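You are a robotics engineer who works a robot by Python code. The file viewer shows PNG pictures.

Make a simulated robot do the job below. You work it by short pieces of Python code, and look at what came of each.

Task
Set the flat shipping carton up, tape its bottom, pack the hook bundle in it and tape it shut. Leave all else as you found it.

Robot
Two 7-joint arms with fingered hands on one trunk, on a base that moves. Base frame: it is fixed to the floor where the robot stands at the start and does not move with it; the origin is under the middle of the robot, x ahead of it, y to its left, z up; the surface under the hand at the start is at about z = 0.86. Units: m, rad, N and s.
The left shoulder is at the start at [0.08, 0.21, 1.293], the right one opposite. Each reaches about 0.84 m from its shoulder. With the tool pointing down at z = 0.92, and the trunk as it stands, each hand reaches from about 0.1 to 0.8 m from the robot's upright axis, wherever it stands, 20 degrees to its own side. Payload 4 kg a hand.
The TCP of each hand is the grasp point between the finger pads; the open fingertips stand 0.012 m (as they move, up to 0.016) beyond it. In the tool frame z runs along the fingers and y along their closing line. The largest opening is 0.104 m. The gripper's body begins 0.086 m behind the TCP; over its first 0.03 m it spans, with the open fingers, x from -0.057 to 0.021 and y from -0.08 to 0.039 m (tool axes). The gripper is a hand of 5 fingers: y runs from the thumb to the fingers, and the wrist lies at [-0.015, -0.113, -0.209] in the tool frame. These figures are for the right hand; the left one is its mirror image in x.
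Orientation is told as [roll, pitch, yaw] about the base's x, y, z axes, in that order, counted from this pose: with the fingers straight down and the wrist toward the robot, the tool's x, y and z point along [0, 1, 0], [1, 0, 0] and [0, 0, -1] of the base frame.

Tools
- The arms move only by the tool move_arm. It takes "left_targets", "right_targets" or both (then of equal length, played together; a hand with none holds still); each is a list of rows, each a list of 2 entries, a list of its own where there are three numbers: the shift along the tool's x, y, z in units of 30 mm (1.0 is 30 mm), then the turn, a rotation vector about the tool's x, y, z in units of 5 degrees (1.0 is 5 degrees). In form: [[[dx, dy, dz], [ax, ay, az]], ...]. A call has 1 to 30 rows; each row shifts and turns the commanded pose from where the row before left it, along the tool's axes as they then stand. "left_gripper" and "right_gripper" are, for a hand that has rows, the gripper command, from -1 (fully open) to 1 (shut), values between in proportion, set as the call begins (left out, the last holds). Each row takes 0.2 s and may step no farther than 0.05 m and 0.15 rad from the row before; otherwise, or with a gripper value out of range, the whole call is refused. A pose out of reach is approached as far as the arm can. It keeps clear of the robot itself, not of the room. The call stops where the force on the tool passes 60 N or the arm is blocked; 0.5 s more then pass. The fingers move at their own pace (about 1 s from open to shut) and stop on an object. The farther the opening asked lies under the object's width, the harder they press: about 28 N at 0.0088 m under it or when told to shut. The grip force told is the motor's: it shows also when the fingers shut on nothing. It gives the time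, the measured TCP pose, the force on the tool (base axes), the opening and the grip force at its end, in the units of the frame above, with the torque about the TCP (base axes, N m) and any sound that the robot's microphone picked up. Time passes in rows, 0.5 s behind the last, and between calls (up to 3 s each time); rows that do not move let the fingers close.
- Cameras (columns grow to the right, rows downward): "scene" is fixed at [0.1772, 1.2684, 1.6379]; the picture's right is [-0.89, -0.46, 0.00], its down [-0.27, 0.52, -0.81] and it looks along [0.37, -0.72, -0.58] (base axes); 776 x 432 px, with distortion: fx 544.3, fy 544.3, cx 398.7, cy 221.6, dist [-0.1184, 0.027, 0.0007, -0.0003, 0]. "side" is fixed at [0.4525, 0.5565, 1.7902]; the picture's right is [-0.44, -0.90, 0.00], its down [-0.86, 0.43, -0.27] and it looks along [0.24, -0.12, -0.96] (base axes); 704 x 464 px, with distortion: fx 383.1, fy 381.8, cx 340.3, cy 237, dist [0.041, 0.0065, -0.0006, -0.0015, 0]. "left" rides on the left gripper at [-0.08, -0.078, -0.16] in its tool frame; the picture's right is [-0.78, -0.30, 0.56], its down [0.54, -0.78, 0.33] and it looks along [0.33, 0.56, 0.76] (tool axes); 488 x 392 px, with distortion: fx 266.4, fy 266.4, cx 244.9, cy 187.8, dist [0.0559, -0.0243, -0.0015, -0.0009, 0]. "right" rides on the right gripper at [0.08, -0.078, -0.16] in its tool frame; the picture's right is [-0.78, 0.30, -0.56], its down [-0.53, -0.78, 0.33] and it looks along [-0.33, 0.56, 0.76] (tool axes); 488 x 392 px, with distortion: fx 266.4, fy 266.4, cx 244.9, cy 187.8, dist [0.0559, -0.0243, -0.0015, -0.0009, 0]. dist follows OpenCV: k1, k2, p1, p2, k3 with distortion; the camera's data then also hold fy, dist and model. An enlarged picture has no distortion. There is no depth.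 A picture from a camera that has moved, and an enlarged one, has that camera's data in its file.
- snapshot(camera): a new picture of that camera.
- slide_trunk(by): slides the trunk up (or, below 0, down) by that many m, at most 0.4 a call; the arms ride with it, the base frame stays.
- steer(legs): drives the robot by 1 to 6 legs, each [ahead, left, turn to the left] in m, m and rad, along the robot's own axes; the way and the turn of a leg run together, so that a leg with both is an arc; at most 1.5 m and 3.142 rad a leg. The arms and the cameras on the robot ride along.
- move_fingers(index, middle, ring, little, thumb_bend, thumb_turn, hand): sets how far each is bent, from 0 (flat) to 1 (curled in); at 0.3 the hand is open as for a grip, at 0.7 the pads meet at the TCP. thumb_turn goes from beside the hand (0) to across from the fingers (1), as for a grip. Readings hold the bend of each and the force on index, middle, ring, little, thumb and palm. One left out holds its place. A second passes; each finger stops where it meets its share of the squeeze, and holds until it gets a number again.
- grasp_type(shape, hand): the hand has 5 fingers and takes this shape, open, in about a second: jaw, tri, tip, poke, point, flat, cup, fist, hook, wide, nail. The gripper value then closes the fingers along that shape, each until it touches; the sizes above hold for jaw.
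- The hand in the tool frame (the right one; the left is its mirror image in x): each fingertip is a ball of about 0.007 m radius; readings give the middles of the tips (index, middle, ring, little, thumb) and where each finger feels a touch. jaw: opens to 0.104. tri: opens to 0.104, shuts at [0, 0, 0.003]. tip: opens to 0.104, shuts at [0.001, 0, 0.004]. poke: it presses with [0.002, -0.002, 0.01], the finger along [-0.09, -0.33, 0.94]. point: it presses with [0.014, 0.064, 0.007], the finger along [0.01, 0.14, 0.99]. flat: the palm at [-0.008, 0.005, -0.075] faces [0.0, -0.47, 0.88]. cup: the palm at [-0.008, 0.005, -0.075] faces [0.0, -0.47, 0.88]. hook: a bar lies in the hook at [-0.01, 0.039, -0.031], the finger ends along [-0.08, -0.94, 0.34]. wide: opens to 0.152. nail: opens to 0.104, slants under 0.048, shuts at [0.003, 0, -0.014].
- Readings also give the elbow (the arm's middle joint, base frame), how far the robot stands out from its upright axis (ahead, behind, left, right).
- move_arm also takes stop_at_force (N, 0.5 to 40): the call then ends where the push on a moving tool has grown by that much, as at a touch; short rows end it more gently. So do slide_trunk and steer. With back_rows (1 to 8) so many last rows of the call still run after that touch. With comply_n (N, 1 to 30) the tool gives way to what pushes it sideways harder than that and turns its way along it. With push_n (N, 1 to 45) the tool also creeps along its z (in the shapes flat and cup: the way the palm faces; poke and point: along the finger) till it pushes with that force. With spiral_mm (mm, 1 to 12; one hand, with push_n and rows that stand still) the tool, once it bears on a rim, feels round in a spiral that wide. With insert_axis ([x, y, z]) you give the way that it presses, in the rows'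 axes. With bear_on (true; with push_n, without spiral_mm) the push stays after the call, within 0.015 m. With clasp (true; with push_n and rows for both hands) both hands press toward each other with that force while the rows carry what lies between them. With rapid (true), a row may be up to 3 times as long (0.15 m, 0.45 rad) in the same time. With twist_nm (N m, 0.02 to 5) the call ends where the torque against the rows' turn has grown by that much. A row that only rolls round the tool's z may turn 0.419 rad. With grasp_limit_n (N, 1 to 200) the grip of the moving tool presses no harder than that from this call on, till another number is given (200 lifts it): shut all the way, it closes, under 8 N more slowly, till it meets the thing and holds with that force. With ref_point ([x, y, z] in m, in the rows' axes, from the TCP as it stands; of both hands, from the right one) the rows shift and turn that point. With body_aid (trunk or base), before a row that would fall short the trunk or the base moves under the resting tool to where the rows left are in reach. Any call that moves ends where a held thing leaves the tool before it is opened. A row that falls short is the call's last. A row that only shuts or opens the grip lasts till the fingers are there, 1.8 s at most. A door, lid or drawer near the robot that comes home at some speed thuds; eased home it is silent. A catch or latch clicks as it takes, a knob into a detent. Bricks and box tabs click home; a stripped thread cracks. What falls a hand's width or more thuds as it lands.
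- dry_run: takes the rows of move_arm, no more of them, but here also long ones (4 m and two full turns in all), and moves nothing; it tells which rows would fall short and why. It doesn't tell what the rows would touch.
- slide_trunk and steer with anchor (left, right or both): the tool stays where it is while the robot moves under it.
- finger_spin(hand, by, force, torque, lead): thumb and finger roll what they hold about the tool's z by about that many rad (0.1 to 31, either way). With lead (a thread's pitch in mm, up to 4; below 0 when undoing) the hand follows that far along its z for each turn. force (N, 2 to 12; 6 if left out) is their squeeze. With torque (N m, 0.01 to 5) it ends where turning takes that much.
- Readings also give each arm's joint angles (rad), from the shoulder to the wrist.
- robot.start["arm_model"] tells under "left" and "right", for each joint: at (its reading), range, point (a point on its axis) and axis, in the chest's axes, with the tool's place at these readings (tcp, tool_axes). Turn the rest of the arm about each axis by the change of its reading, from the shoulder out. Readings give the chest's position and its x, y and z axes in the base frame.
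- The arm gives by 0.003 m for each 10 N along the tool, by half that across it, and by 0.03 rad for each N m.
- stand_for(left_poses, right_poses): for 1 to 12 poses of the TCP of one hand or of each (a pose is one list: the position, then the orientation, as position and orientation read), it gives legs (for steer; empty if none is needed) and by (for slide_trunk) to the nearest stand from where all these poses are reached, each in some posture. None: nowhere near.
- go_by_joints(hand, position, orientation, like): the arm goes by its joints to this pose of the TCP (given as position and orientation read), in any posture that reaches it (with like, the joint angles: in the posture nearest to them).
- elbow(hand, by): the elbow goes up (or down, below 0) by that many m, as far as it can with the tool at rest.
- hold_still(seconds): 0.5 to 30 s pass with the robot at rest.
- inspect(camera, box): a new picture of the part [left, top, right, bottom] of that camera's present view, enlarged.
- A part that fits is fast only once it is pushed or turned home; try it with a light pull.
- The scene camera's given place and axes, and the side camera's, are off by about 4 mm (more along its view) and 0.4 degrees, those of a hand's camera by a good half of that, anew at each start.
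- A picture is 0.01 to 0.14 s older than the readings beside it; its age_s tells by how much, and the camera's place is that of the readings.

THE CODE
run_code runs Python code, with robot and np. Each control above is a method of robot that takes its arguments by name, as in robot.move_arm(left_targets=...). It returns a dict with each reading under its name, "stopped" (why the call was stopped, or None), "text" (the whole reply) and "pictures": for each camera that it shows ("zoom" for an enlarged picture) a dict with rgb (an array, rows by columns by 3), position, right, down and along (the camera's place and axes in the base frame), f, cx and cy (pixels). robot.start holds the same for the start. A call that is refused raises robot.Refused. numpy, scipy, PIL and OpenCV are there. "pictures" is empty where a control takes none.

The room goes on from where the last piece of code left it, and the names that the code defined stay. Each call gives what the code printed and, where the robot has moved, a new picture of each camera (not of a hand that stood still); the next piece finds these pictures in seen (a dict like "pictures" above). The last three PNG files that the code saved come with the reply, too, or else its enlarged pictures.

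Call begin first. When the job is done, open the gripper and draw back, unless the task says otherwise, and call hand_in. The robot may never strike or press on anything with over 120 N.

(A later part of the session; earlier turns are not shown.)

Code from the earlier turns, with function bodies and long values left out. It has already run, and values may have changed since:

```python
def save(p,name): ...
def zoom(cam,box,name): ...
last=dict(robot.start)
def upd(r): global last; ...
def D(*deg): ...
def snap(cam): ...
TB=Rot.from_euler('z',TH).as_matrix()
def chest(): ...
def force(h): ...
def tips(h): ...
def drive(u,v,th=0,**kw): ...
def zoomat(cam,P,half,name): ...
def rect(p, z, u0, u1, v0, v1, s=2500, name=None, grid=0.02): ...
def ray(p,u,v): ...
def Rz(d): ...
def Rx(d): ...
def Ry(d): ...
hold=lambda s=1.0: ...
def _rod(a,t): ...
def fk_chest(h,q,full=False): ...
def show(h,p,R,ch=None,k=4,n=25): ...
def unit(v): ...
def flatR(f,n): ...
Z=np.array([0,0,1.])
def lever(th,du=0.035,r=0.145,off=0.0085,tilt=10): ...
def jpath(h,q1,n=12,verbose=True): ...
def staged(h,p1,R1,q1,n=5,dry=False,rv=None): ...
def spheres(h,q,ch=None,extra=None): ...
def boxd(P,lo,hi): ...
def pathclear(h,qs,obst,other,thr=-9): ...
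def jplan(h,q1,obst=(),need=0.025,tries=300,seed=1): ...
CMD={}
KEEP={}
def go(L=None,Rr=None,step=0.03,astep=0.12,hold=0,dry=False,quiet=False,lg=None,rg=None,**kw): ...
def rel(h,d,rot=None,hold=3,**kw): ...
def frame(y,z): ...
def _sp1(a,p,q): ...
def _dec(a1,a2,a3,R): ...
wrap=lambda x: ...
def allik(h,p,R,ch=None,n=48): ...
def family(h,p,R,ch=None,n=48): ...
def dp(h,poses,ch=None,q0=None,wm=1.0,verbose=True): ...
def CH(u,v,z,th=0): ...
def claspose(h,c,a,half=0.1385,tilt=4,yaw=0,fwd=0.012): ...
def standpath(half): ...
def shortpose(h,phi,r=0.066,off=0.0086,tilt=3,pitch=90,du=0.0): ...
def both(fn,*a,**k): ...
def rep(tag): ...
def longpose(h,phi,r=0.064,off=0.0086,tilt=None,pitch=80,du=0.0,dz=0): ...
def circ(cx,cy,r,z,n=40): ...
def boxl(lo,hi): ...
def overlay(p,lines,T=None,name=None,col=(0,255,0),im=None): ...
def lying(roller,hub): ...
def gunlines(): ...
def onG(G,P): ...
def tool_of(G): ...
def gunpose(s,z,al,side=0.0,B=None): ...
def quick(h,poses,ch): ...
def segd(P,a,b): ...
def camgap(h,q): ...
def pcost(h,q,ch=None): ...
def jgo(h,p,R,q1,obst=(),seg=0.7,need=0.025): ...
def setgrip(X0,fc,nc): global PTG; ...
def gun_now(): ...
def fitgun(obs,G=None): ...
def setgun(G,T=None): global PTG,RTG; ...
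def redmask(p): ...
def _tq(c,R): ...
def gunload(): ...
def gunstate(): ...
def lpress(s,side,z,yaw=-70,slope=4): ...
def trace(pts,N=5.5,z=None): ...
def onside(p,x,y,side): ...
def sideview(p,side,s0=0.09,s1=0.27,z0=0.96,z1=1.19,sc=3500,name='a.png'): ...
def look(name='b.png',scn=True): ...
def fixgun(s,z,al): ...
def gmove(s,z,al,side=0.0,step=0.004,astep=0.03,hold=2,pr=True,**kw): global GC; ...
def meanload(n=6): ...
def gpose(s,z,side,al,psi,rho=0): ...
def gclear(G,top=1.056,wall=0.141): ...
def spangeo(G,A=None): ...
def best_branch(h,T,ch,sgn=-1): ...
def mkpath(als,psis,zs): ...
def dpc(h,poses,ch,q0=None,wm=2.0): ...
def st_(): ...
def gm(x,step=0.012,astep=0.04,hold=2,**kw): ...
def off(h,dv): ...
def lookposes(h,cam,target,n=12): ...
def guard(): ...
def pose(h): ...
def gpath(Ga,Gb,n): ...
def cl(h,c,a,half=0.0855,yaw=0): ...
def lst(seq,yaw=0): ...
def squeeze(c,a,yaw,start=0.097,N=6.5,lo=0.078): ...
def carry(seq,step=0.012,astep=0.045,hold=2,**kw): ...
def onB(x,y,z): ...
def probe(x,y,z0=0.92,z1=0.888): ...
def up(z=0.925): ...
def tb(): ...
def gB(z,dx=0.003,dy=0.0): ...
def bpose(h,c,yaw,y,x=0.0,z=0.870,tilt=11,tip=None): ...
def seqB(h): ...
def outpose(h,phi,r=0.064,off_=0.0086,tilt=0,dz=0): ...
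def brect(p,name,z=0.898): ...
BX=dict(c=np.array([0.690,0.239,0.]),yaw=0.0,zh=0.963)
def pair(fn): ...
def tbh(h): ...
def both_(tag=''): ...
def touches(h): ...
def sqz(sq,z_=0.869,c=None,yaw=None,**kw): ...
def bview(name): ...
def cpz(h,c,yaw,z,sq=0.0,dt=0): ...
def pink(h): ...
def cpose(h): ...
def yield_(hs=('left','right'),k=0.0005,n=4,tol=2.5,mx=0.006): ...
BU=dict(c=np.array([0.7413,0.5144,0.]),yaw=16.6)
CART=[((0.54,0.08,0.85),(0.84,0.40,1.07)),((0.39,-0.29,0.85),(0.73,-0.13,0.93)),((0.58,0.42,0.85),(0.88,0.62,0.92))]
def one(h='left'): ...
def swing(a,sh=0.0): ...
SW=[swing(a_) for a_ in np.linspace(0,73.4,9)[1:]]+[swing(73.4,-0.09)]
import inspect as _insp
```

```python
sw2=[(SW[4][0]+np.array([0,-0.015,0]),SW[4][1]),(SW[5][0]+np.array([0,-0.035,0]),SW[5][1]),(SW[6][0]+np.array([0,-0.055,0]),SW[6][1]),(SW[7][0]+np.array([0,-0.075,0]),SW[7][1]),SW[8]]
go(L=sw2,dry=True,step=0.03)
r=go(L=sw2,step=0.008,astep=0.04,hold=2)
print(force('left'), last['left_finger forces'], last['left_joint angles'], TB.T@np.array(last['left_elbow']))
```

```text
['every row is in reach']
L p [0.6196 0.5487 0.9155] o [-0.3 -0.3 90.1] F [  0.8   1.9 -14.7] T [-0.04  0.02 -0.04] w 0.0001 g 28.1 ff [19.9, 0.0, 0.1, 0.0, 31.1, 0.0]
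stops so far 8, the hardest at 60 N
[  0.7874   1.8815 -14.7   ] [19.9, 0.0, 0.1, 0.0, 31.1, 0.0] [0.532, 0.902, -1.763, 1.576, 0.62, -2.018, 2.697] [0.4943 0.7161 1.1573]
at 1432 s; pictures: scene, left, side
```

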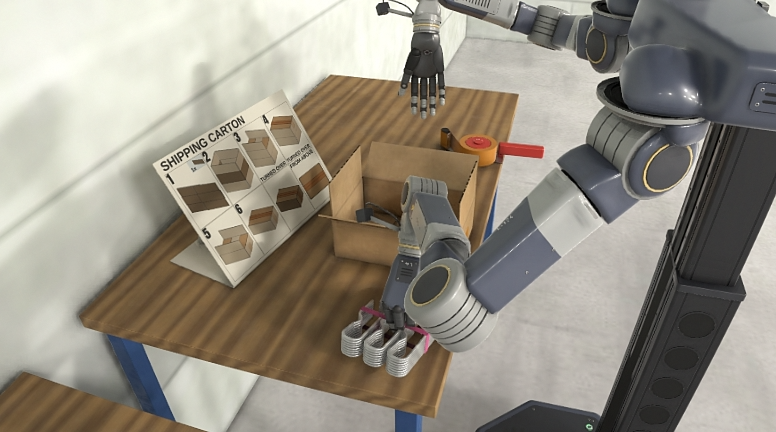

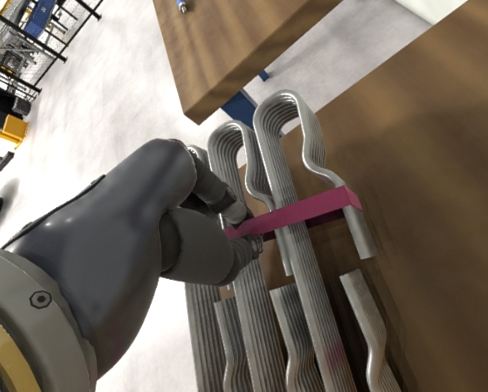

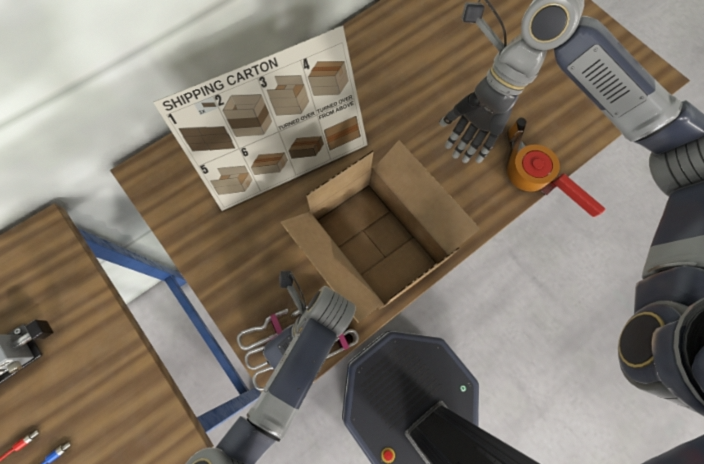

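```python
p,R=cpose('left')
for z in [0.900,0.892,0.886,0.882]:
    r=go(L=(np.array([p[0],p[1],z]),R),step=0.004,hold=3,quiet=True); print(z,force('left').round(1),last['left_finger forces'])
    if force('left')[2]>-1.0: break
r=go(L=cpose('left'),hold=6,lg=0.55)
print(tips('left'))
```

```text
0.9 [ -0.2   0.2 -14.2] [20.5, 0.0, 0.0, 0.0, 31.1, 0.1]
0.892 [  0.1   0.3 -16.3] [20.7, 0.1, 0.1, 0.0, 32.6, 0.0]
0.886 [ -0.7   1.5 -11.9] [20.2, 0.1, 0.0, 0.1, 31.4, 0.0]
0.882 [ 1.1  1.2 -5.6] [14.6, 0.0, 0.0, 0.0, 0.1, 0.0]
L p [0.6188 0.5501 0.8858] o [-0.2 -0.4 90.1] F [ 1.6 -0.  -0.1] T [ 0.    0.   -0.06] w 0.022 g 0.1 ff [2.2, 0.0, 0.0, 0.0, 0.1, 0.1]
stops so far 8, the hardest at 60 N
[[0.6182 0.5696 0.8808]
 [0.6092 0.5458 0.9346]
 [0.5941 0.5426 0.9408]
 [0.5826 0.541  0.9475]
 [0.6193 0.5301 0.8822]]
at 1441 s; pictures: scene, left, side
```

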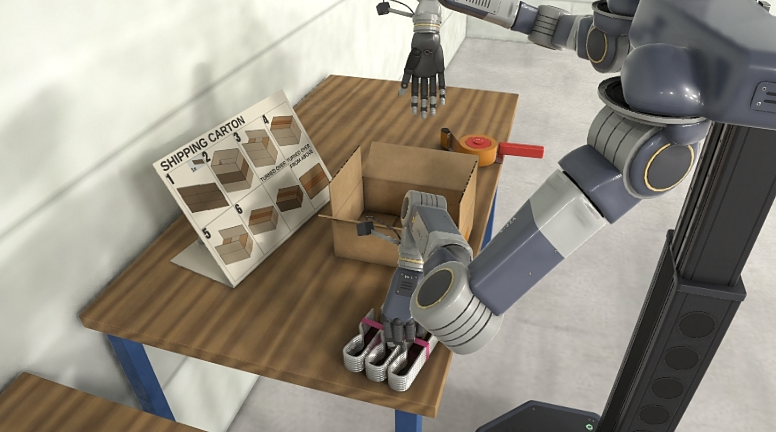

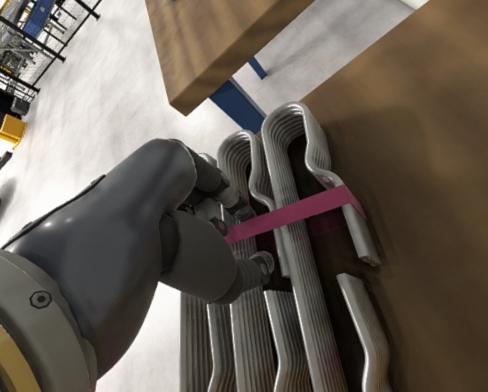

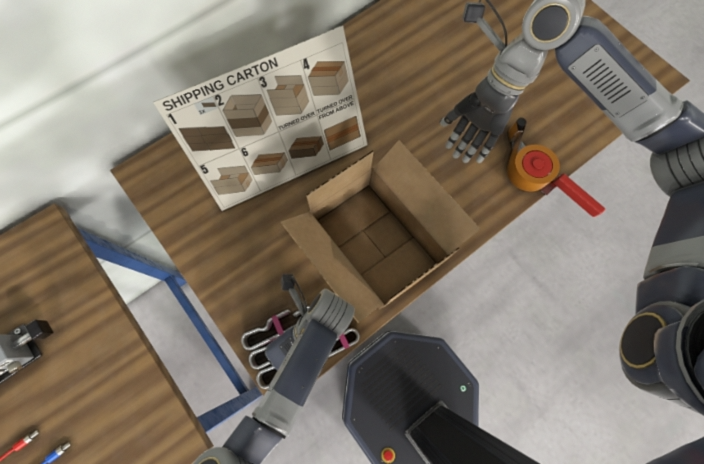

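```python
KEEP['left']=False; CMD.pop('left',None)
p,R=pose('left')
r=go(L=(np.array([p[0],p[1],0.93]),R),step=0.006,hold=1,stop_at_force=8)
if not r['stopped']:
    w=[(np.array([0.62,0.56,1.05]),R),(np.array([0.60,0.60,1.12]),D(0,0,45)),(np.array([0.58,0.66,1.14]),D(0,0,-10))]
    go(L=w,dry=True)
    go(L=w)
    print(last['left_joint angles'])
```

```text
L p [0.6186 0.5497 0.9259] o [-0.2 -0.4 90.2] F [0.7 0.3 0.6] T [ 0.03  0.   -0.05] w 0.0258 g 0.0 ff [0.1, 0.1, 0.0, 0.0, 0.1, 0.1]
stops so far 8, the hardest at 60 N
['every row is in reach']
L p [0.5795 0.6605 1.1394] o [ -0.2  -0.1 -10. ] F [-0.3 -0.4  0.7] T [-0.02  0.02  0.01] w 0.0258 g 0.0 ff [0.0, 0.0, 0.0, 0.0, 0.0, 0.0]
stops so far 8, the hardest at 60 N
[1.768, 1.77, -1.614, 2.313, 1.396, -0.81, 0.496]
at 1449 s; pictures: scene, left, side
```

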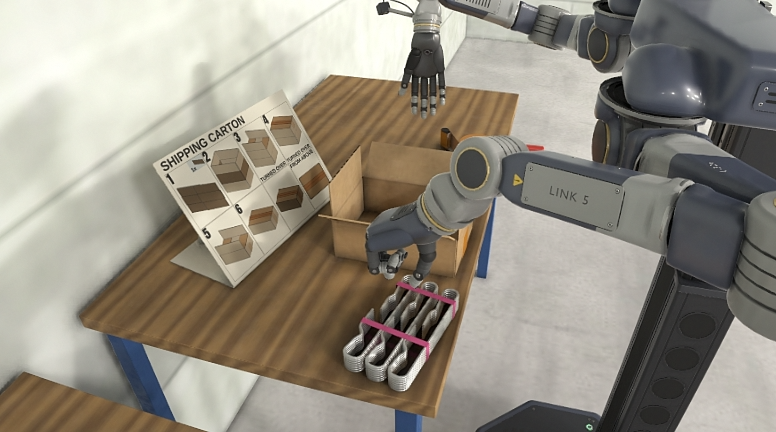

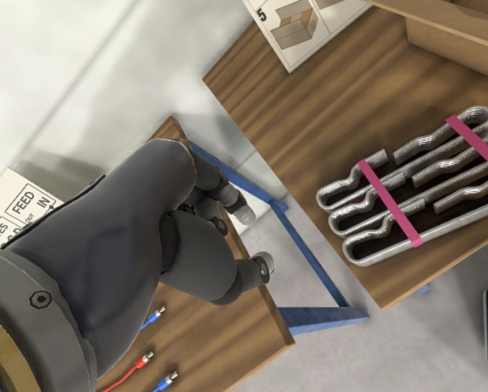

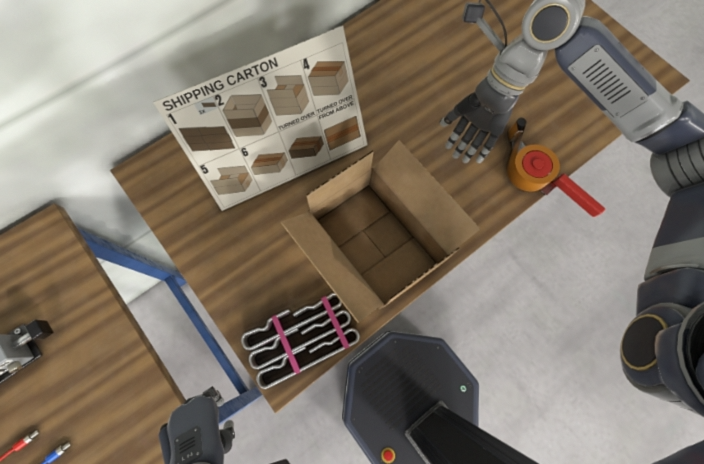

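```python
BU_old=dict(BU)
BU=dict(c=np.array([0.622,0.515,0]),yaw=90.0)
pz=zoomat('side',onB(0,0,0.898),55,'z1.png')
brect(pz,'b1.png')
pz2=zoomat('scene',onB(0,0,0.898),70,'z2.png')
brect(pz2,'b2.png')
brect(seen['left'],'b3.png')
```

```text
at 1449 s; pictures: z2.png, b2.png, b3.png
```

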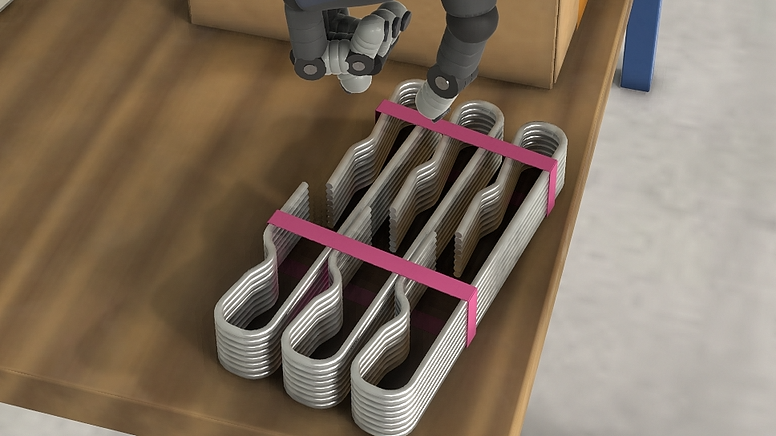

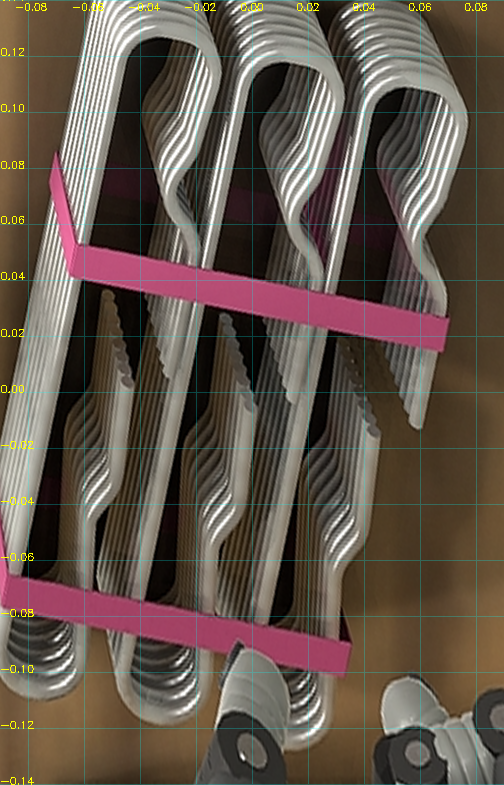

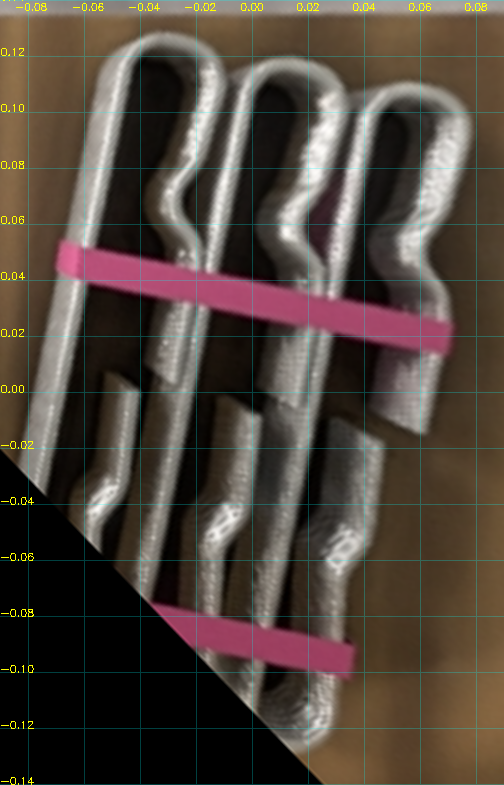

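```python
BU=dict(c=np.array([0.617,0.514,0]),yaw=78.6)
brect(pz,'b1.png')
drive(0.13,0.28,0)
CMD.clear()
print(pose('right'),last['right_joint angles'],chest())
print(CART)
```

```text
base [0.1229 0.2822 0.003 ] None
(array([0.6084, 0.0184, 1.178 ]), array([[ 0.9927,  0.0289, -0.1167],
       [ 0.1173, -0.4446,  0.888 ],
       [-0.0263, -0.8953, -0.4448]])) [1.042, 1.405, -1.23, 1.318, 1.792, -1.806, 1.792] (array([0.1261, 0.2759, 1.3411]), array([[ 1.    , -0.0002,  0.0001],
       [ 0.0002,  1.    , -0.0016],
       [-0.0001,  0.0017,  1.    ]]))
[((0.54, 0.08, 0.85), (0.84, 0.4, 1.07)), ((0.39, -0.29, 0.85), (0.73, -0.13, 0.93)), ((0.58, 0.42, 0.85), (0.88, 0.62, 0.92))]
at 1451 s; pictures: scene, right, left, side, b1.png
```

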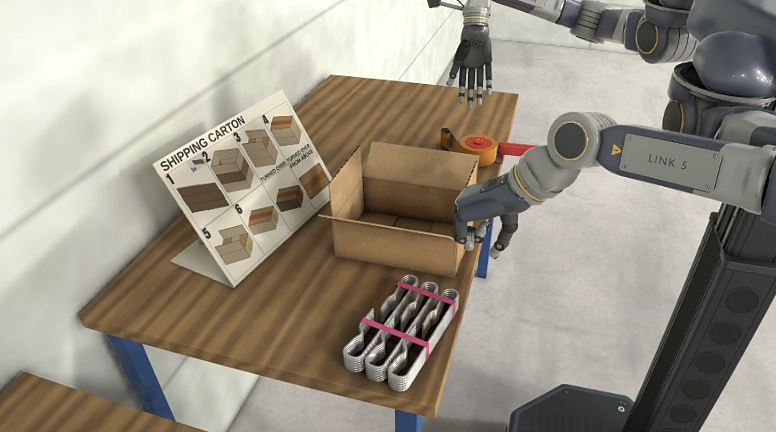

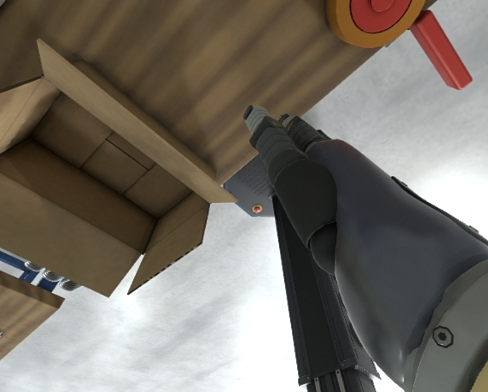

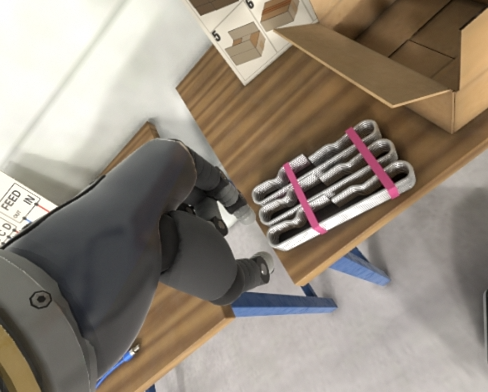

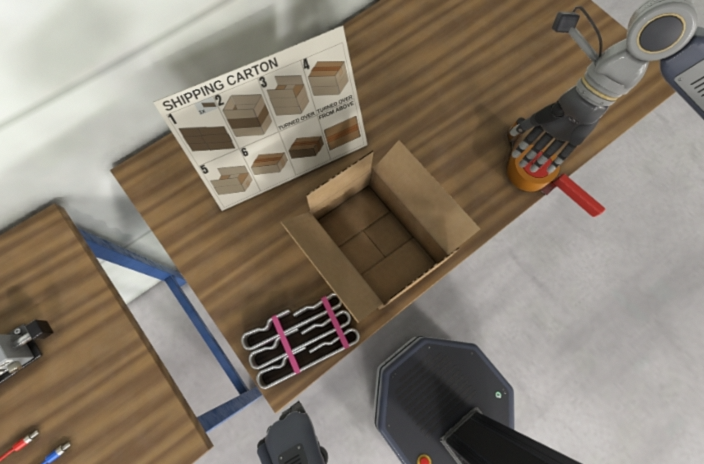

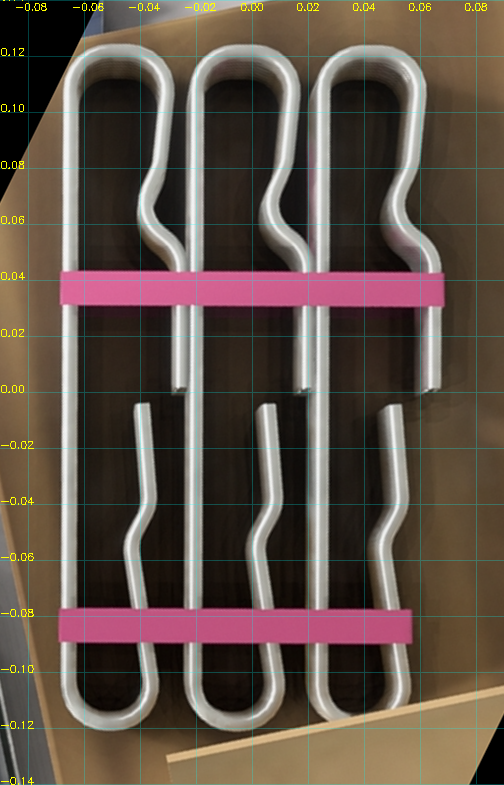

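```python
def flapgrip(c,yaw,z=1.025):
    return (np.array([c[0],c[1],0])+Rz(yaw)@np.array([-0.137,0.0,0])+Z*z, D(0,0,yaw))
ROT=[flapgrip((0.69,0.239),0,1.10),flapgrip((0.69,0.239),0),flapgrip((0.69,0.19),10),flapgrip((0.69,0.14),35),flapgrip((0.69,0.10),65),flapgrip((0.69,0.08),90),flapgrip((0.69,0.08),90,1.10)]
for ch in [CH(0.126,0.276,1.34),CH(0.126,0.276,1.45),CH(0.05,0.30,1.34),CH(0.05,0.30,1.42),CH(0.15,0.35,1.42)]:
    t,Q=dpc('right',ROT,ch,np.array(last['right_joint angles']))
    print(ch[0],round(t,2)); 
    if Q is not None: print(Q.round(2))
def ringL(c,yaw,z,tilt=0): # left hand on far band
    return (np.array([c[0],c[1],0])+Rz(yaw)@np.array([0.0365,0.004,0])+Z*z, Rz(yaw)@Ry(-tilt)@D(0,0,180))
def ringR(c,yaw,z,tilt=0):
    return (np.array([c[0],c[1],0])+Rz(yaw)@np.array([-0.083,0.0075,0])+Z*z, Rz(yaw)@Ry(tilt)@D(0,0,0))
print(ringR((0.69,0.08),90,0.9,10)[1]@np.array([-0.015,-0.113,-0.209]), ringL((0.69,0.08),90,0.9,10)[1]@np.array([0.015,-0.113,-0.209]))
CAR=[((0.617,0.514),78.6,0.96),((0.617,0.514),78.6,0.88),((0.63,0.5),85,1.10),((0.69,0.3),90,1.10),((0.69,0.085),90,1.10),((0.69,0.085),90,0.888)]
for ch in [CH(0.15,0.30,1.34),CH(0.15,0.30,1.42),CH(0.22,0.30,1.34),CH(0.22,0.30,1.42),CH(0.1,0.30,1.3)]:
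    tl,QL=dpc('left',[ringL(*a) for a in CAR],ch); tr,QR=dpc('right',[ringR(*a) for a in CAR],ch)
    print(ch[0],round(tl,2),round(tr,2))
    if QL is not None and QR is not None: print(np.c_[QL,QR].round(1))
```

```text
[0.126 0.276 1.34 ] 13.3
[[ 0.4   1.08 -1.38  2.01  0.52 -1.82  1.29]
 [ 0.48  0.75 -1.46  1.95  0.19 -1.68  1.14]
 [ 0.91  0.52 -1.44  2.06  0.23 -1.52  0.56]
 [ 1.2   0.58 -1.2   1.89  0.83 -1.43 -0.34]
 [ 1.01  0.9  -0.99  1.29  1.33 -1.54 -1.1 ]
 [ 0.7   1.26 -1.15  0.57  1.69 -1.64 -1.75]
 [ 0.74  1.39 -1.19  0.65  1.8  -1.72 -1.64]]
[0.126 0.276 1.45 ] 14.63
[[ 0.4   1.33 -1.97  1.89  0.54 -1.36  1.76]
 [ 0.38  1.18 -2.1   1.73  0.37 -1.25  1.83]
 [ 0.65  1.32 -2.28  1.84  0.28 -0.94  1.72]
 [ 0.85  1.59 -2.5   1.68  0.01 -0.16  1.66]
 [ 0.91  1.46 -2.32  1.09 -0.38  0.71  1.47]
 [ 0.51  1.24 -2.14  0.15 -0.46  1.45  1.04]
 [ 0.66  1.44 -2.08  0.49 -0.54  1.41  1.2 ]]
[0.05 0.3  1.34] 99
[0.05 0.3  1.42] 99
[0.15 0.35 1.42] 20.84
[[ 0.71  1.4  -2.    2.14  0.53 -1.33  1.68]
 [ 0.67  1.28 -2.21  1.98  0.31 -1.22  1.8 ]
 [ 0.81  1.58 -2.46  2.01  0.17 -0.78  1.9 ]
 [ 1.12  1.68 -2.46  1.72 -0.82  0.04  2.34]
 [ 1.13  1.42 -2.08  1.07 -0.7   0.94  1.52]
 [ 0.59  1.26 -2.04  0.04 -0.58  1.62  0.94]
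 [ 0.75  1.47 -2.09  0.4  -0.53  1.57  1.09]]
[ 0.015  -0.075   0.2254] [0.015  0.075  0.2254]
[0.15 0.3  1.34] 99 7.03
[0.15 0.3  1.42] 99 99
[0.22 0.3  1.34] 9.48 7.4
[[ 1.2  1.1 -1.7  1.4  1.8 -1.4 -1.6  0.2  0.9 -1.5  1.5  0.9 -0.9 -0.1]
 [ 1.2  0.9 -1.7  1.2  1.7 -1.3 -1.7  0.2  0.8 -1.6  1.3  0.9 -0.8 -0.2]
 [ 1.2  1.3 -1.4  1.6  1.9 -1.5 -1.2  0.2  1.1 -1.2  1.6  1.2 -1.2 -0.2]
 [ 0.6  1.3 -1.4  1.5  1.7 -1.2 -0.7  0.7  1.1 -1.2  1.5  1.6 -1.4 -0.8]
 [-0.1  1.4 -1.4  1.1  1.6 -1.1 -0.5  1.1  1.3 -1.3  1.3  1.8 -1.6 -1.3]
 [-0.2  1.  -1.4  0.7  1.5 -0.8 -0.9  1.   0.9 -1.5  1.   1.7 -1.4 -1.7]]
[0.22 0.3  1.42] 13.26 8.25
[[ 1.2  0.9 -1.6  1.2  1.6 -1.4 -1.7  0.2  0.8 -1.6  1.3  0.9 -0.8 -0.2]
 [ 1.1  0.8 -1.7  1.   1.6 -1.3 -1.9  0.1  0.6 -1.5  1.1  1.  -0.6 -0.4]
 [ 1.2  1.1 -1.5  1.6  1.8 -1.4 -1.3  0.2  1.  -1.4  1.5  1.2 -1.1 -0.3]
 [ 0.6  1.1 -1.4  1.4  1.6 -1.2 -0.9  0.7  1.  -1.3  1.5  1.4 -1.4 -0.9]
 [-0.1  1.2 -1.4  1.   1.5 -1.  -0.6  1.1  1.  -1.2  1.3  1.6 -1.6 -1.5]
 [-0.4  0.9 -1.1  0.3  1.7 -0.7 -1.3  0.9  0.8 -1.3  0.7  1.5 -1.3 -1.9]]
[0.1 0.3 1.3] 99 8.14
at 1451 s; pictures: none, as the robot has not moved
```

```python
ROT=[flapgrip((0.69,0.239),0,1.10),flapgrip((0.69,0.239),0),flapgrip((0.688,0.19),10),flapgrip((0.68,0.15),35),flapgrip((0.67,0.115),65),flapgrip((0.66,0.10),90),flapgrip((0.66,0.10),90,1.10)]
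for ch in [CH(0.126,0.2,1.34),CH(0.126,0.15,1.34),CH(0.15,0.2,1.34),CH(0.126,0.276,1.34)]:
    t,Q=dpc('right',ROT,ch,np.array(last['right_joint angles']))
    print(ch[0],round(t,2)); 
    if Q is not None: print(Q[[0,3,5]].round(2))
```

```text
[0.126 0.2   1.34 ] 11.4
[[ 0.12  1.22 -1.41  1.83  0.6  -1.8   1.48]
 [ 1.05  0.65 -1.4   1.96  0.7  -1.34  0.03]
 [ 0.77  1.11 -1.17  1.02  1.61 -1.55 -1.41]]
[0.126 0.15  1.34 ] 11.79
[[-0.04  1.33 -1.47  1.68  0.69 -1.74  1.59]
 [ 0.85  0.65 -1.37  1.95  0.59 -1.35  0.18]
 [ 0.66  1.02 -1.04  1.09  1.47 -1.56 -1.31]]
[0.15 0.2  1.34] 12.2
[[ 0.1   1.22 -1.44  1.89  0.61 -1.85  1.55]
 [ 1.16  0.64 -1.51  2.05  0.68 -1.34  0.05]
 [ 0.85  1.07 -1.19  1.15  1.6  -1.55 -1.37]]
[0.126 0.276 1.34 ] 11.89
[[ 0.4   1.08 -1.38  2.01  0.52 -1.82  1.29]
 [ 1.23  0.56 -1.26  1.93  0.81 -1.43 -0.3 ]
 [ 0.85  1.23 -1.29  0.85  1.78 -1.57 -1.62]]
at 1451 s; pictures: none, as the robot has not moved
```

```python
upd(robot.grasp_type(shape='jaw',hand='right'))
w=[(np.array([0.60,0.10,1.16]),D(0,0,45)),(ROT[0][0]+Z*0.005,ROT[0][1])]
go(Rr=w,dry=True)
r=go(Rr=w,rg=0.2,grasp_limit_n=10)
print(last['right_joint angles'],tips('right'))
def boxlines(c,yaw,sh=(0,0),lo=(40,40),top=0.963):
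    a,b=0.138,0.092; L=[]
    for z in(0.859,top): L.append(np.array([[a,b,z],[-a,b,z],[-a,-b,z],[a,-b,z],[a,b,z]]))
    for x in(a,-a):
        for y in(b,-b): L.append(np.array([[x,y,0.859],[x,y,top]]))
    for sg,ph in zip((1,-1),sh):
        x=sg*(a+0.09*np.sin(np.radians(ph))); z=top+0.09*np.cos(np.radians(ph)); L.append(np.array([[sg*a,b-.003,top],[x,b-.003,z],[x,-b+.003,z],[sg*a,-b+.003,top]]))
    for sg,ph in zip((1,-1),lo):
        y=sg*(b+0.09*np.sin(np.radians(ph))); z=top+0.09*np.cos(np.radians(ph)); L.append(np.array([[a,sg*b,top],[a,y,z],[-a,y,z],[-a,sg*b,top]]))
    return [l@Rz(yaw).T+np.array([c[0],c[1],0]) for l in L]
def bover(cam,name,half=110,**kw):
    p=zoomat(cam,BX['c']+Z*0.96,half,name) if cam in('scene','side') else snap(cam)
    overlay(p,boxlines(BX['c'],BX['yaw'],**kw),None,name); return p
bover('scene','o1.png'); bover('side','o2.png');
```

```text
['every row is in reach']
R p [0.5547 0.24   1.104 ] o [-0.1 -0.2 -0.1] F [ 0.1  0.6 -0.1] T [-0.03 -0.03 -0.01] w 0.0414 g 0.0 ff [0.0, 0.0, 0.0, 0.0, 0.1, 0.0]
stops so far 8, the hardest at 60 N
[0.431, 1.234, -1.475, 2.044, 0.642, -1.754, 1.424] [[0.5828 0.2464 1.1003]
 [0.5824 0.2299 1.1003]
 [0.5839 0.2123 1.1046]
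 [0.5851 0.198  1.116 ]
 [0.5258 0.2409 1.1016]]
at 1458 s; pictures: scene, right, left, side, o1.png, o2.png
```

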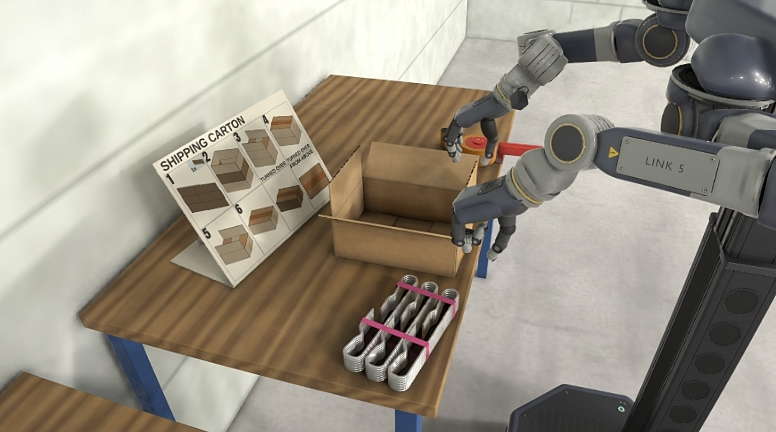

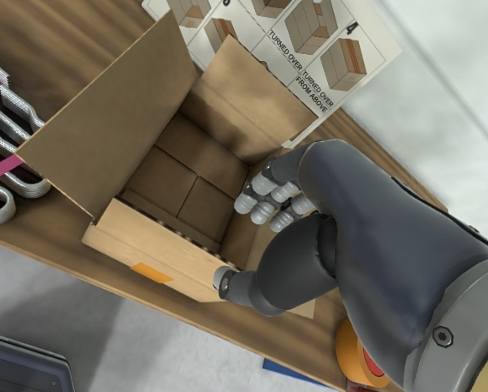

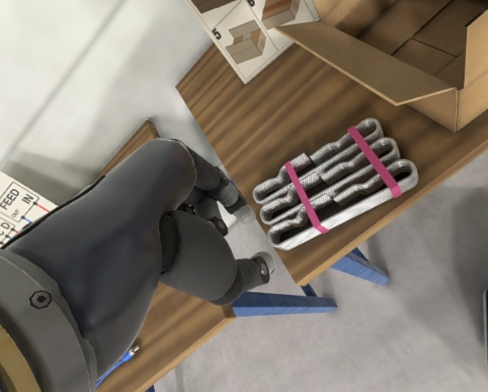

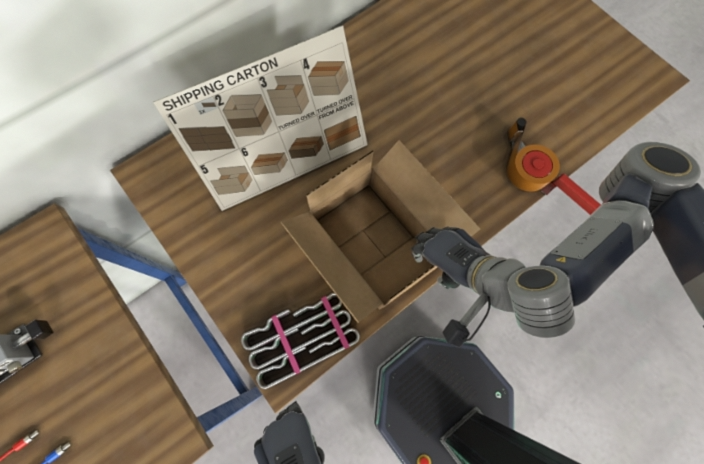

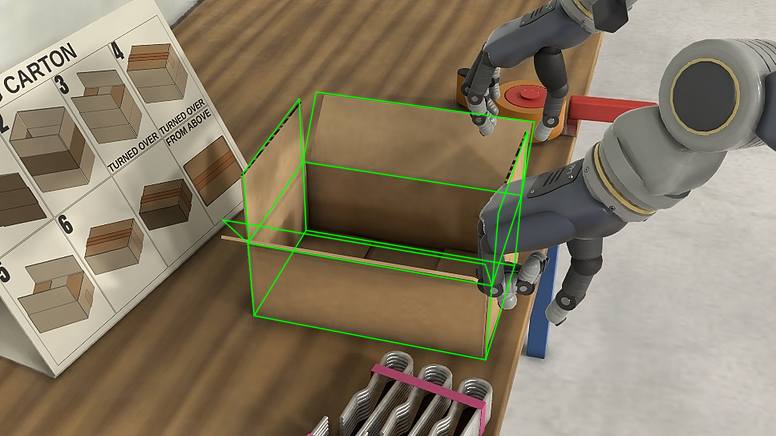

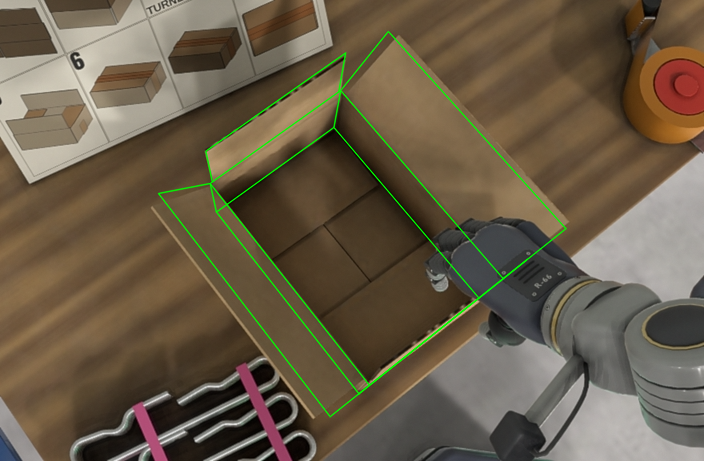

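```python
zoom('side',[150,20,380,215],'c1.png')
zoom('side',[280,50,375,160],'c2.png')
zoom('side',[205,125,330,205],'c3.png');
```

```text
at 1458 s; pictures: c1.png, c2.png, c3.png
```

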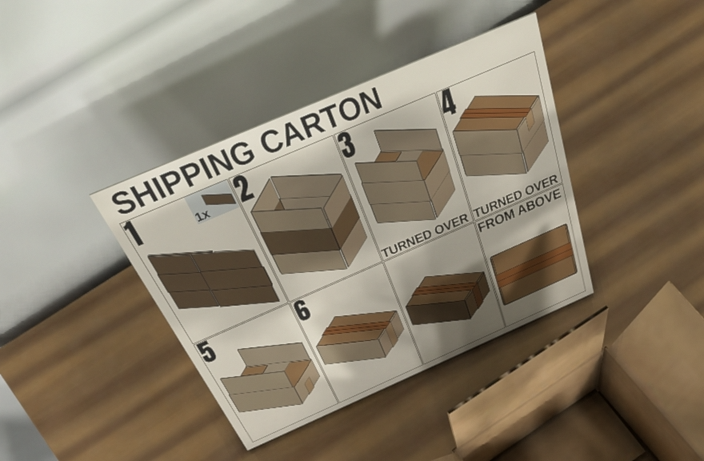

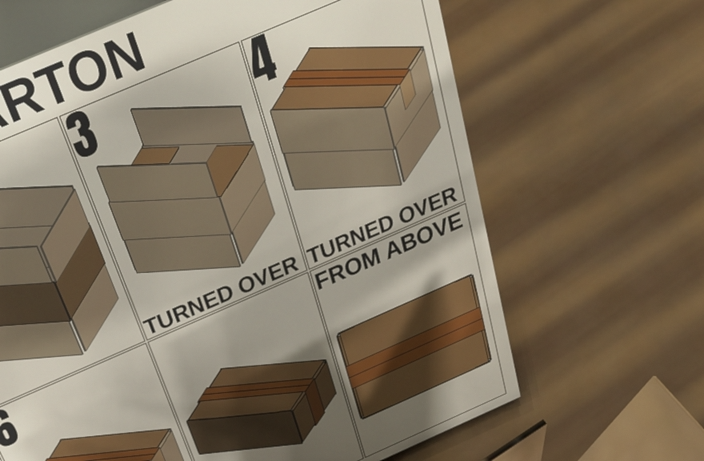

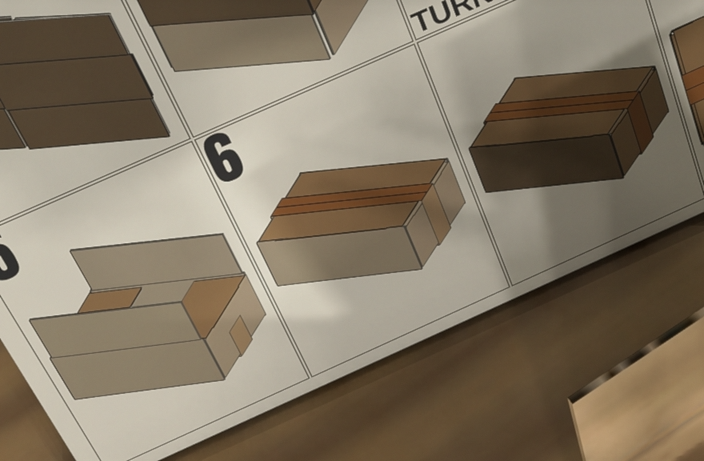

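```python
r=go(Rr=(np.array([0.5535,0.249,1.025]),D(0,0,0)),step=0.012,stop_at_force=5)
if not r['stopped']:
    r=go(Rr=cpose('right'),hold=6,rg=1,grasp_limit_n=10)
    print(tips('right'))
```

```text
R p [0.5523 0.2466 1.026 ] o [-0.1 -0.2  0. ] F [ 0.2 -0.5  0.5] T [-0.03  0.01  0.  ] w 0.0414 g 0.0 ff [0.0, 0.0, 0.0, 0.0, 0.1, 0.1]
stops so far 8, the hardest at 60 N
R p [0.5521 0.2465 1.0261] o [-0.1 -0.2  0. ] F [ 0.1 -0.1  0.4] T [ 0.01 -0.04  0.02] w 0.0 g 9.8 ff [4.5, 4.6, 0.7, 1.0, 11.1, 0.0]
stops so far 8, the hardest at 60 N
[[0.5585 0.254  1.0219]
 [0.5574 0.2366 1.0213]
 [0.5572 0.22   1.0258]
 [0.5545 0.2033 1.0385]
 [0.5455 0.2474 1.0228]]
at 1465 s; pictures: scene, right, side
```

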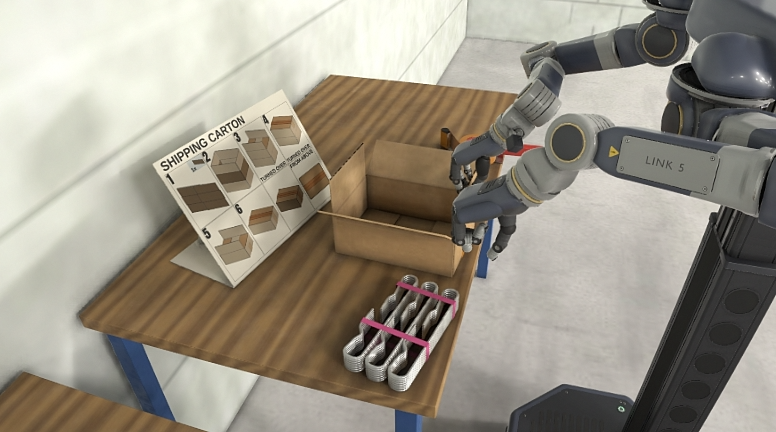

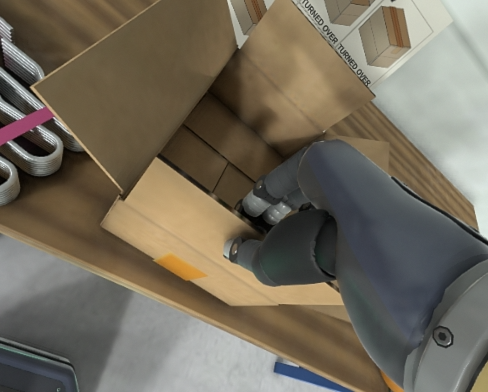

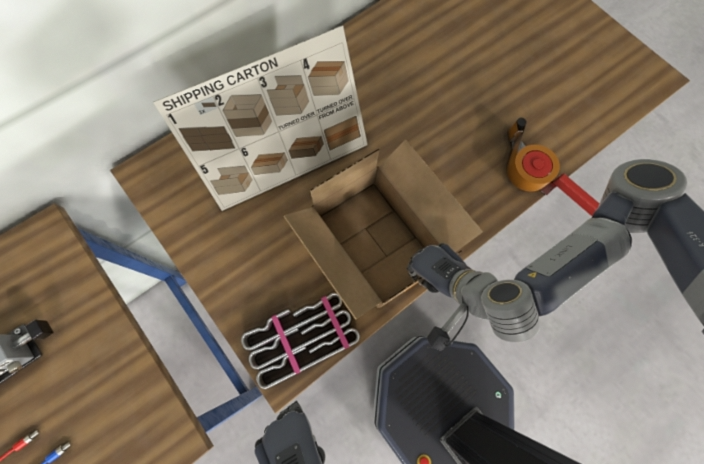

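```python
def fg(c,yaw,z=1.026):  # box pose -> tool pose (tool is 3 deg ahead of the box)
    return (np.array([c[0],c[1],0])+Rz(yaw)@np.array([-0.137,0.008,0])+Z*z, D(0,0,yaw+3))
w=[fg((0.688,0.19),7),fg((0.68,0.15),33),fg((0.67,0.115),63),fg((0.66,0.10),90)]
go(Rr=w,dry=True)
KEEP['right']=True
r=go(Rr=w[:2],step=0.012,astep=0.05,hold=1); print(last['right_joint angles'])
if not r['stopped'] and np.linalg.norm(force('right'))<6:
    r=go(Rr=w[2:],step=0.012,astep=0.05,hold=2); print(last['right_joint angles'])
BX=dict(c=np.array([0.66,0.10,0]),yaw=90,zh=0.963)
bover('side','o2.png',lo=(48,48));
```

```text
['every row is in reach']
R p [0.5613 0.0827 1.0259] o [ 0.2  0.2 36. ] F [-0.3 -0.8 -1.3] T [ 0.05 -0.   -0.02] w 0.0 g 10.4 ff [5.8, 3.5, 0.2, 0.1, 9.5, 0.0]
stops so far 8, the hardest at 60 N
[1.196, 1.555, -1.969, 1.984, 1.178, -0.592, 0.335]
R p [ 0.6525 -0.0359  1.0251] o [ 0.5  0.1 92.9] F [-0.4 -1.1  1.4] T [ 0.06 -0.01 -0.05] w 0.0 g 10.3 ff [7.4, 2.2, 0.1, 0.1, 9.7, 0.0]
stops so far 8, the hardest at 60 N
[0.887, 1.396, -1.67, 0.888, 2.147, -1.447, -1.707]
at 1474 s; pictures: scene, right, side, o2.png
```

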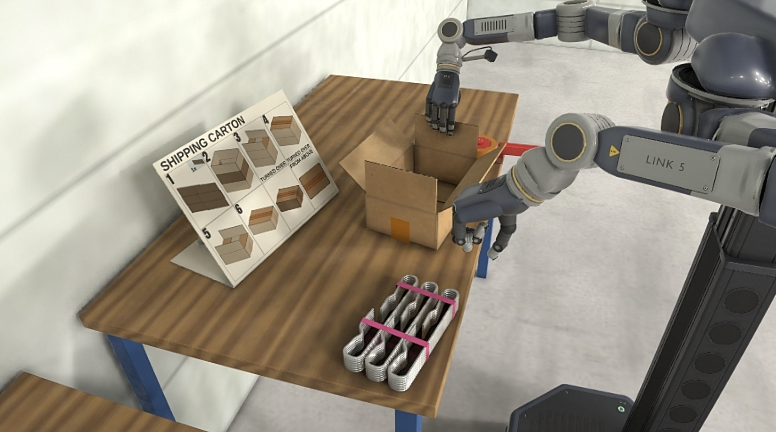

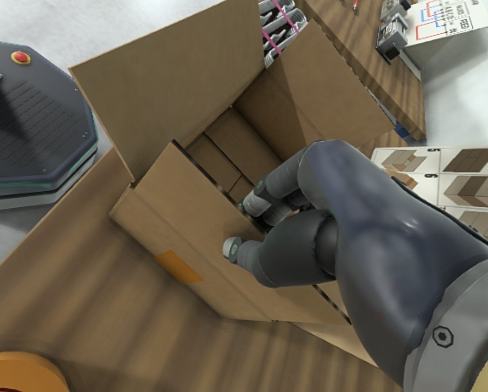

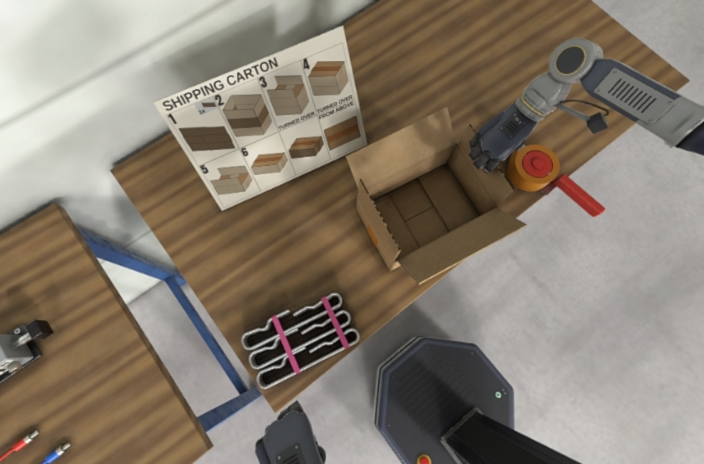

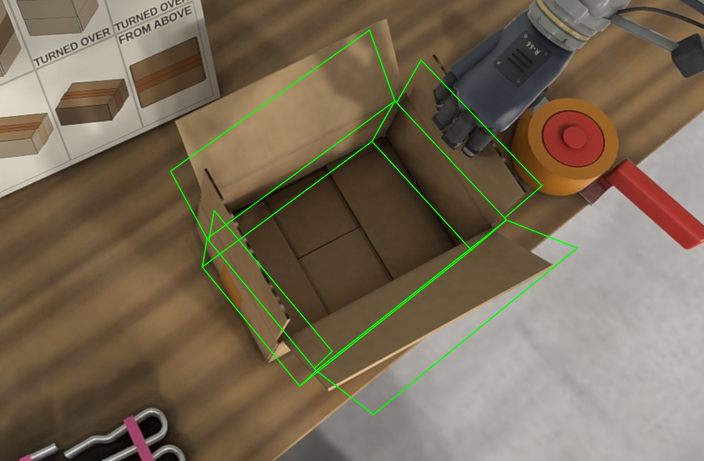

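```python
r=go(Rr=(np.array([0.654,-0.037,1.026]),D(0,0,103)),step=0.01,astep=0.04,hold=2)
r=go(Rr=(np.array([0.654,-0.037,1.026]),D(0,0,96)),step=0.01,astep=0.04,hold=2)
r=go(Rr=cpose('right'),hold=5,rg=0.3)
KEEP['right']=False
r=go(Rr=(np.array([0.654,-0.037,1.10]),D(0,0,90)),step=0.015)
bover('side','o2.png',lo=(48,48)); bover('scene','o1.png',lo=(48,48));
```

```text
R p [ 0.655  -0.0357  1.0247] o [  0.5  -0.2 102.7] F [-0.2 -0.3  2.4] T [-0.02  0.02 -0.08] w 0.0 g 10.3 ff [8.9, 1.5, 0.1, 0.1, 11.0, 0.0]
stops so far 8, the hardest at 60 N
R p [ 0.6549 -0.0357  1.0246] o [ 0.4 -0.2 96. ] F [-0.3 -0.5  1.8] T [-0.   -0.02  0.  ] w 0.0 g 10.3 ff [7.0, 3.0, 0.0, 0.0, 10.0, 0.0]
stops so far 8, the hardest at 60 N
R p [ 0.6549 -0.0353  1.0242] o [ 0.4 -0.2 96.1] F [1.7 0.4 0.1] T [-0.   -0.01  0.01] w 0.0368 g 0.0 ff [0.0, 0.0, 0.0, 0.1, 0.0, 0.0]
stops so far 8, the hardest at 60 N
R p [ 0.6535 -0.0366  1.1012] o [-0.3 -0.1 90.2] F [ 0.5 -0.7 -0.3] T [-0.02  0.05  0.  ] w 0.0368 g 0.1 ff [0.0, 0.1, 0.1, 0.0, 0.0, 0.0]
stops so far 8, the hardest at 60 N
at 1481 s; pictures: scene, right, side, o2.png, o1.png
```

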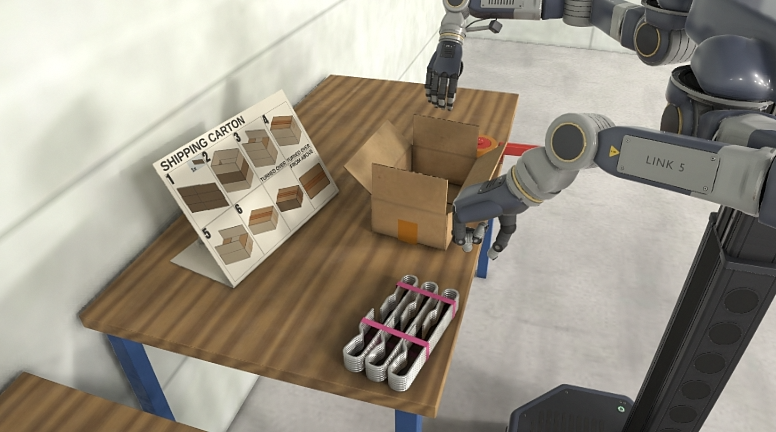

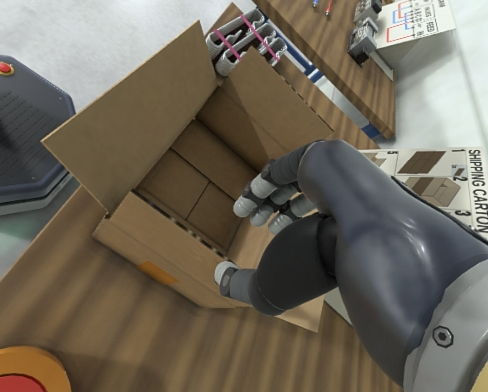

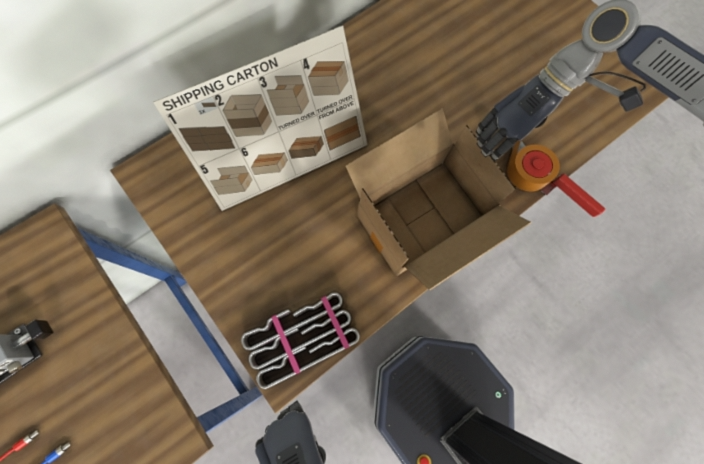

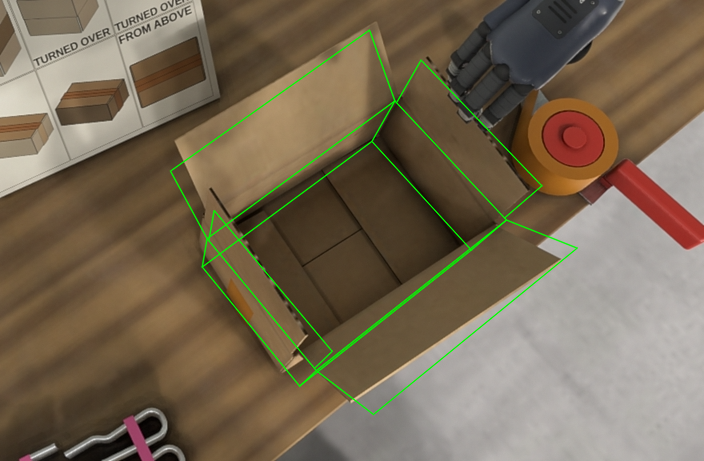

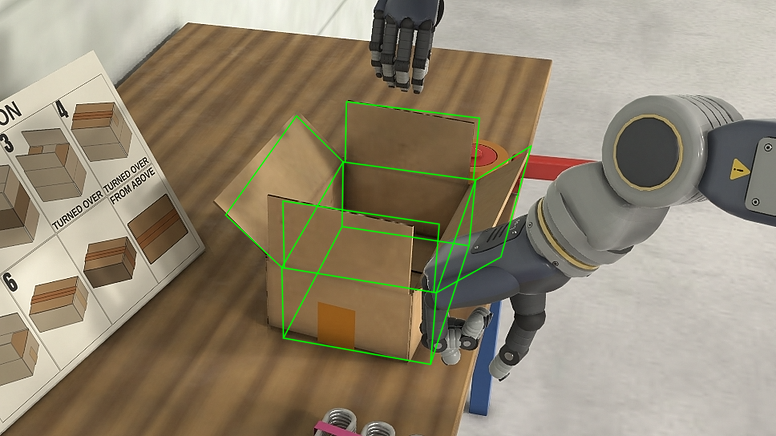

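```python
ps=zoomat('scene',BX['c']+Z*0.96,110,'o1.png'); pd=zoomat('side',BX['c']+Z*0.96,110,'o2.png')
def onz(p,x,y,z):
    o,dd=ray(p,x,y); return o+dd*(z-o[2])/dd[2]
for x,y,z in [(269,325,0.859),(410,360,0.859),(267,196,1.053),(414,226,1.053),(346,101,1.053),(475,118,1.053)]: print(onz(ps,x,y,z).round(4))
for x,y,z in [(211,189,1.053),(306,336,1.053),(428,57,1.053),(531,189,1.053),(284,372,0.859)]: print(onz(pd,x,y,z).round(4))
```

```text
[0.7768 0.2181 0.859 ]
[0.5925 0.2374 0.859 ]
[0.7688 0.2331 1.053 ]
[0.5958 0.2504 1.053 ]
[ 0.749  -0.0387  1.053 ]
[ 0.5758 -0.0355  1.053 ]
[0.7681 0.2263 1.053 ]
[0.5966 0.248  1.053 ]
[ 0.7466 -0.0462  1.053 ]
[ 0.5744 -0.0269  1.053 ]
[0.5911 0.2418 0.859 ]
at 1481 s; pictures: o1.png, o2.png
```

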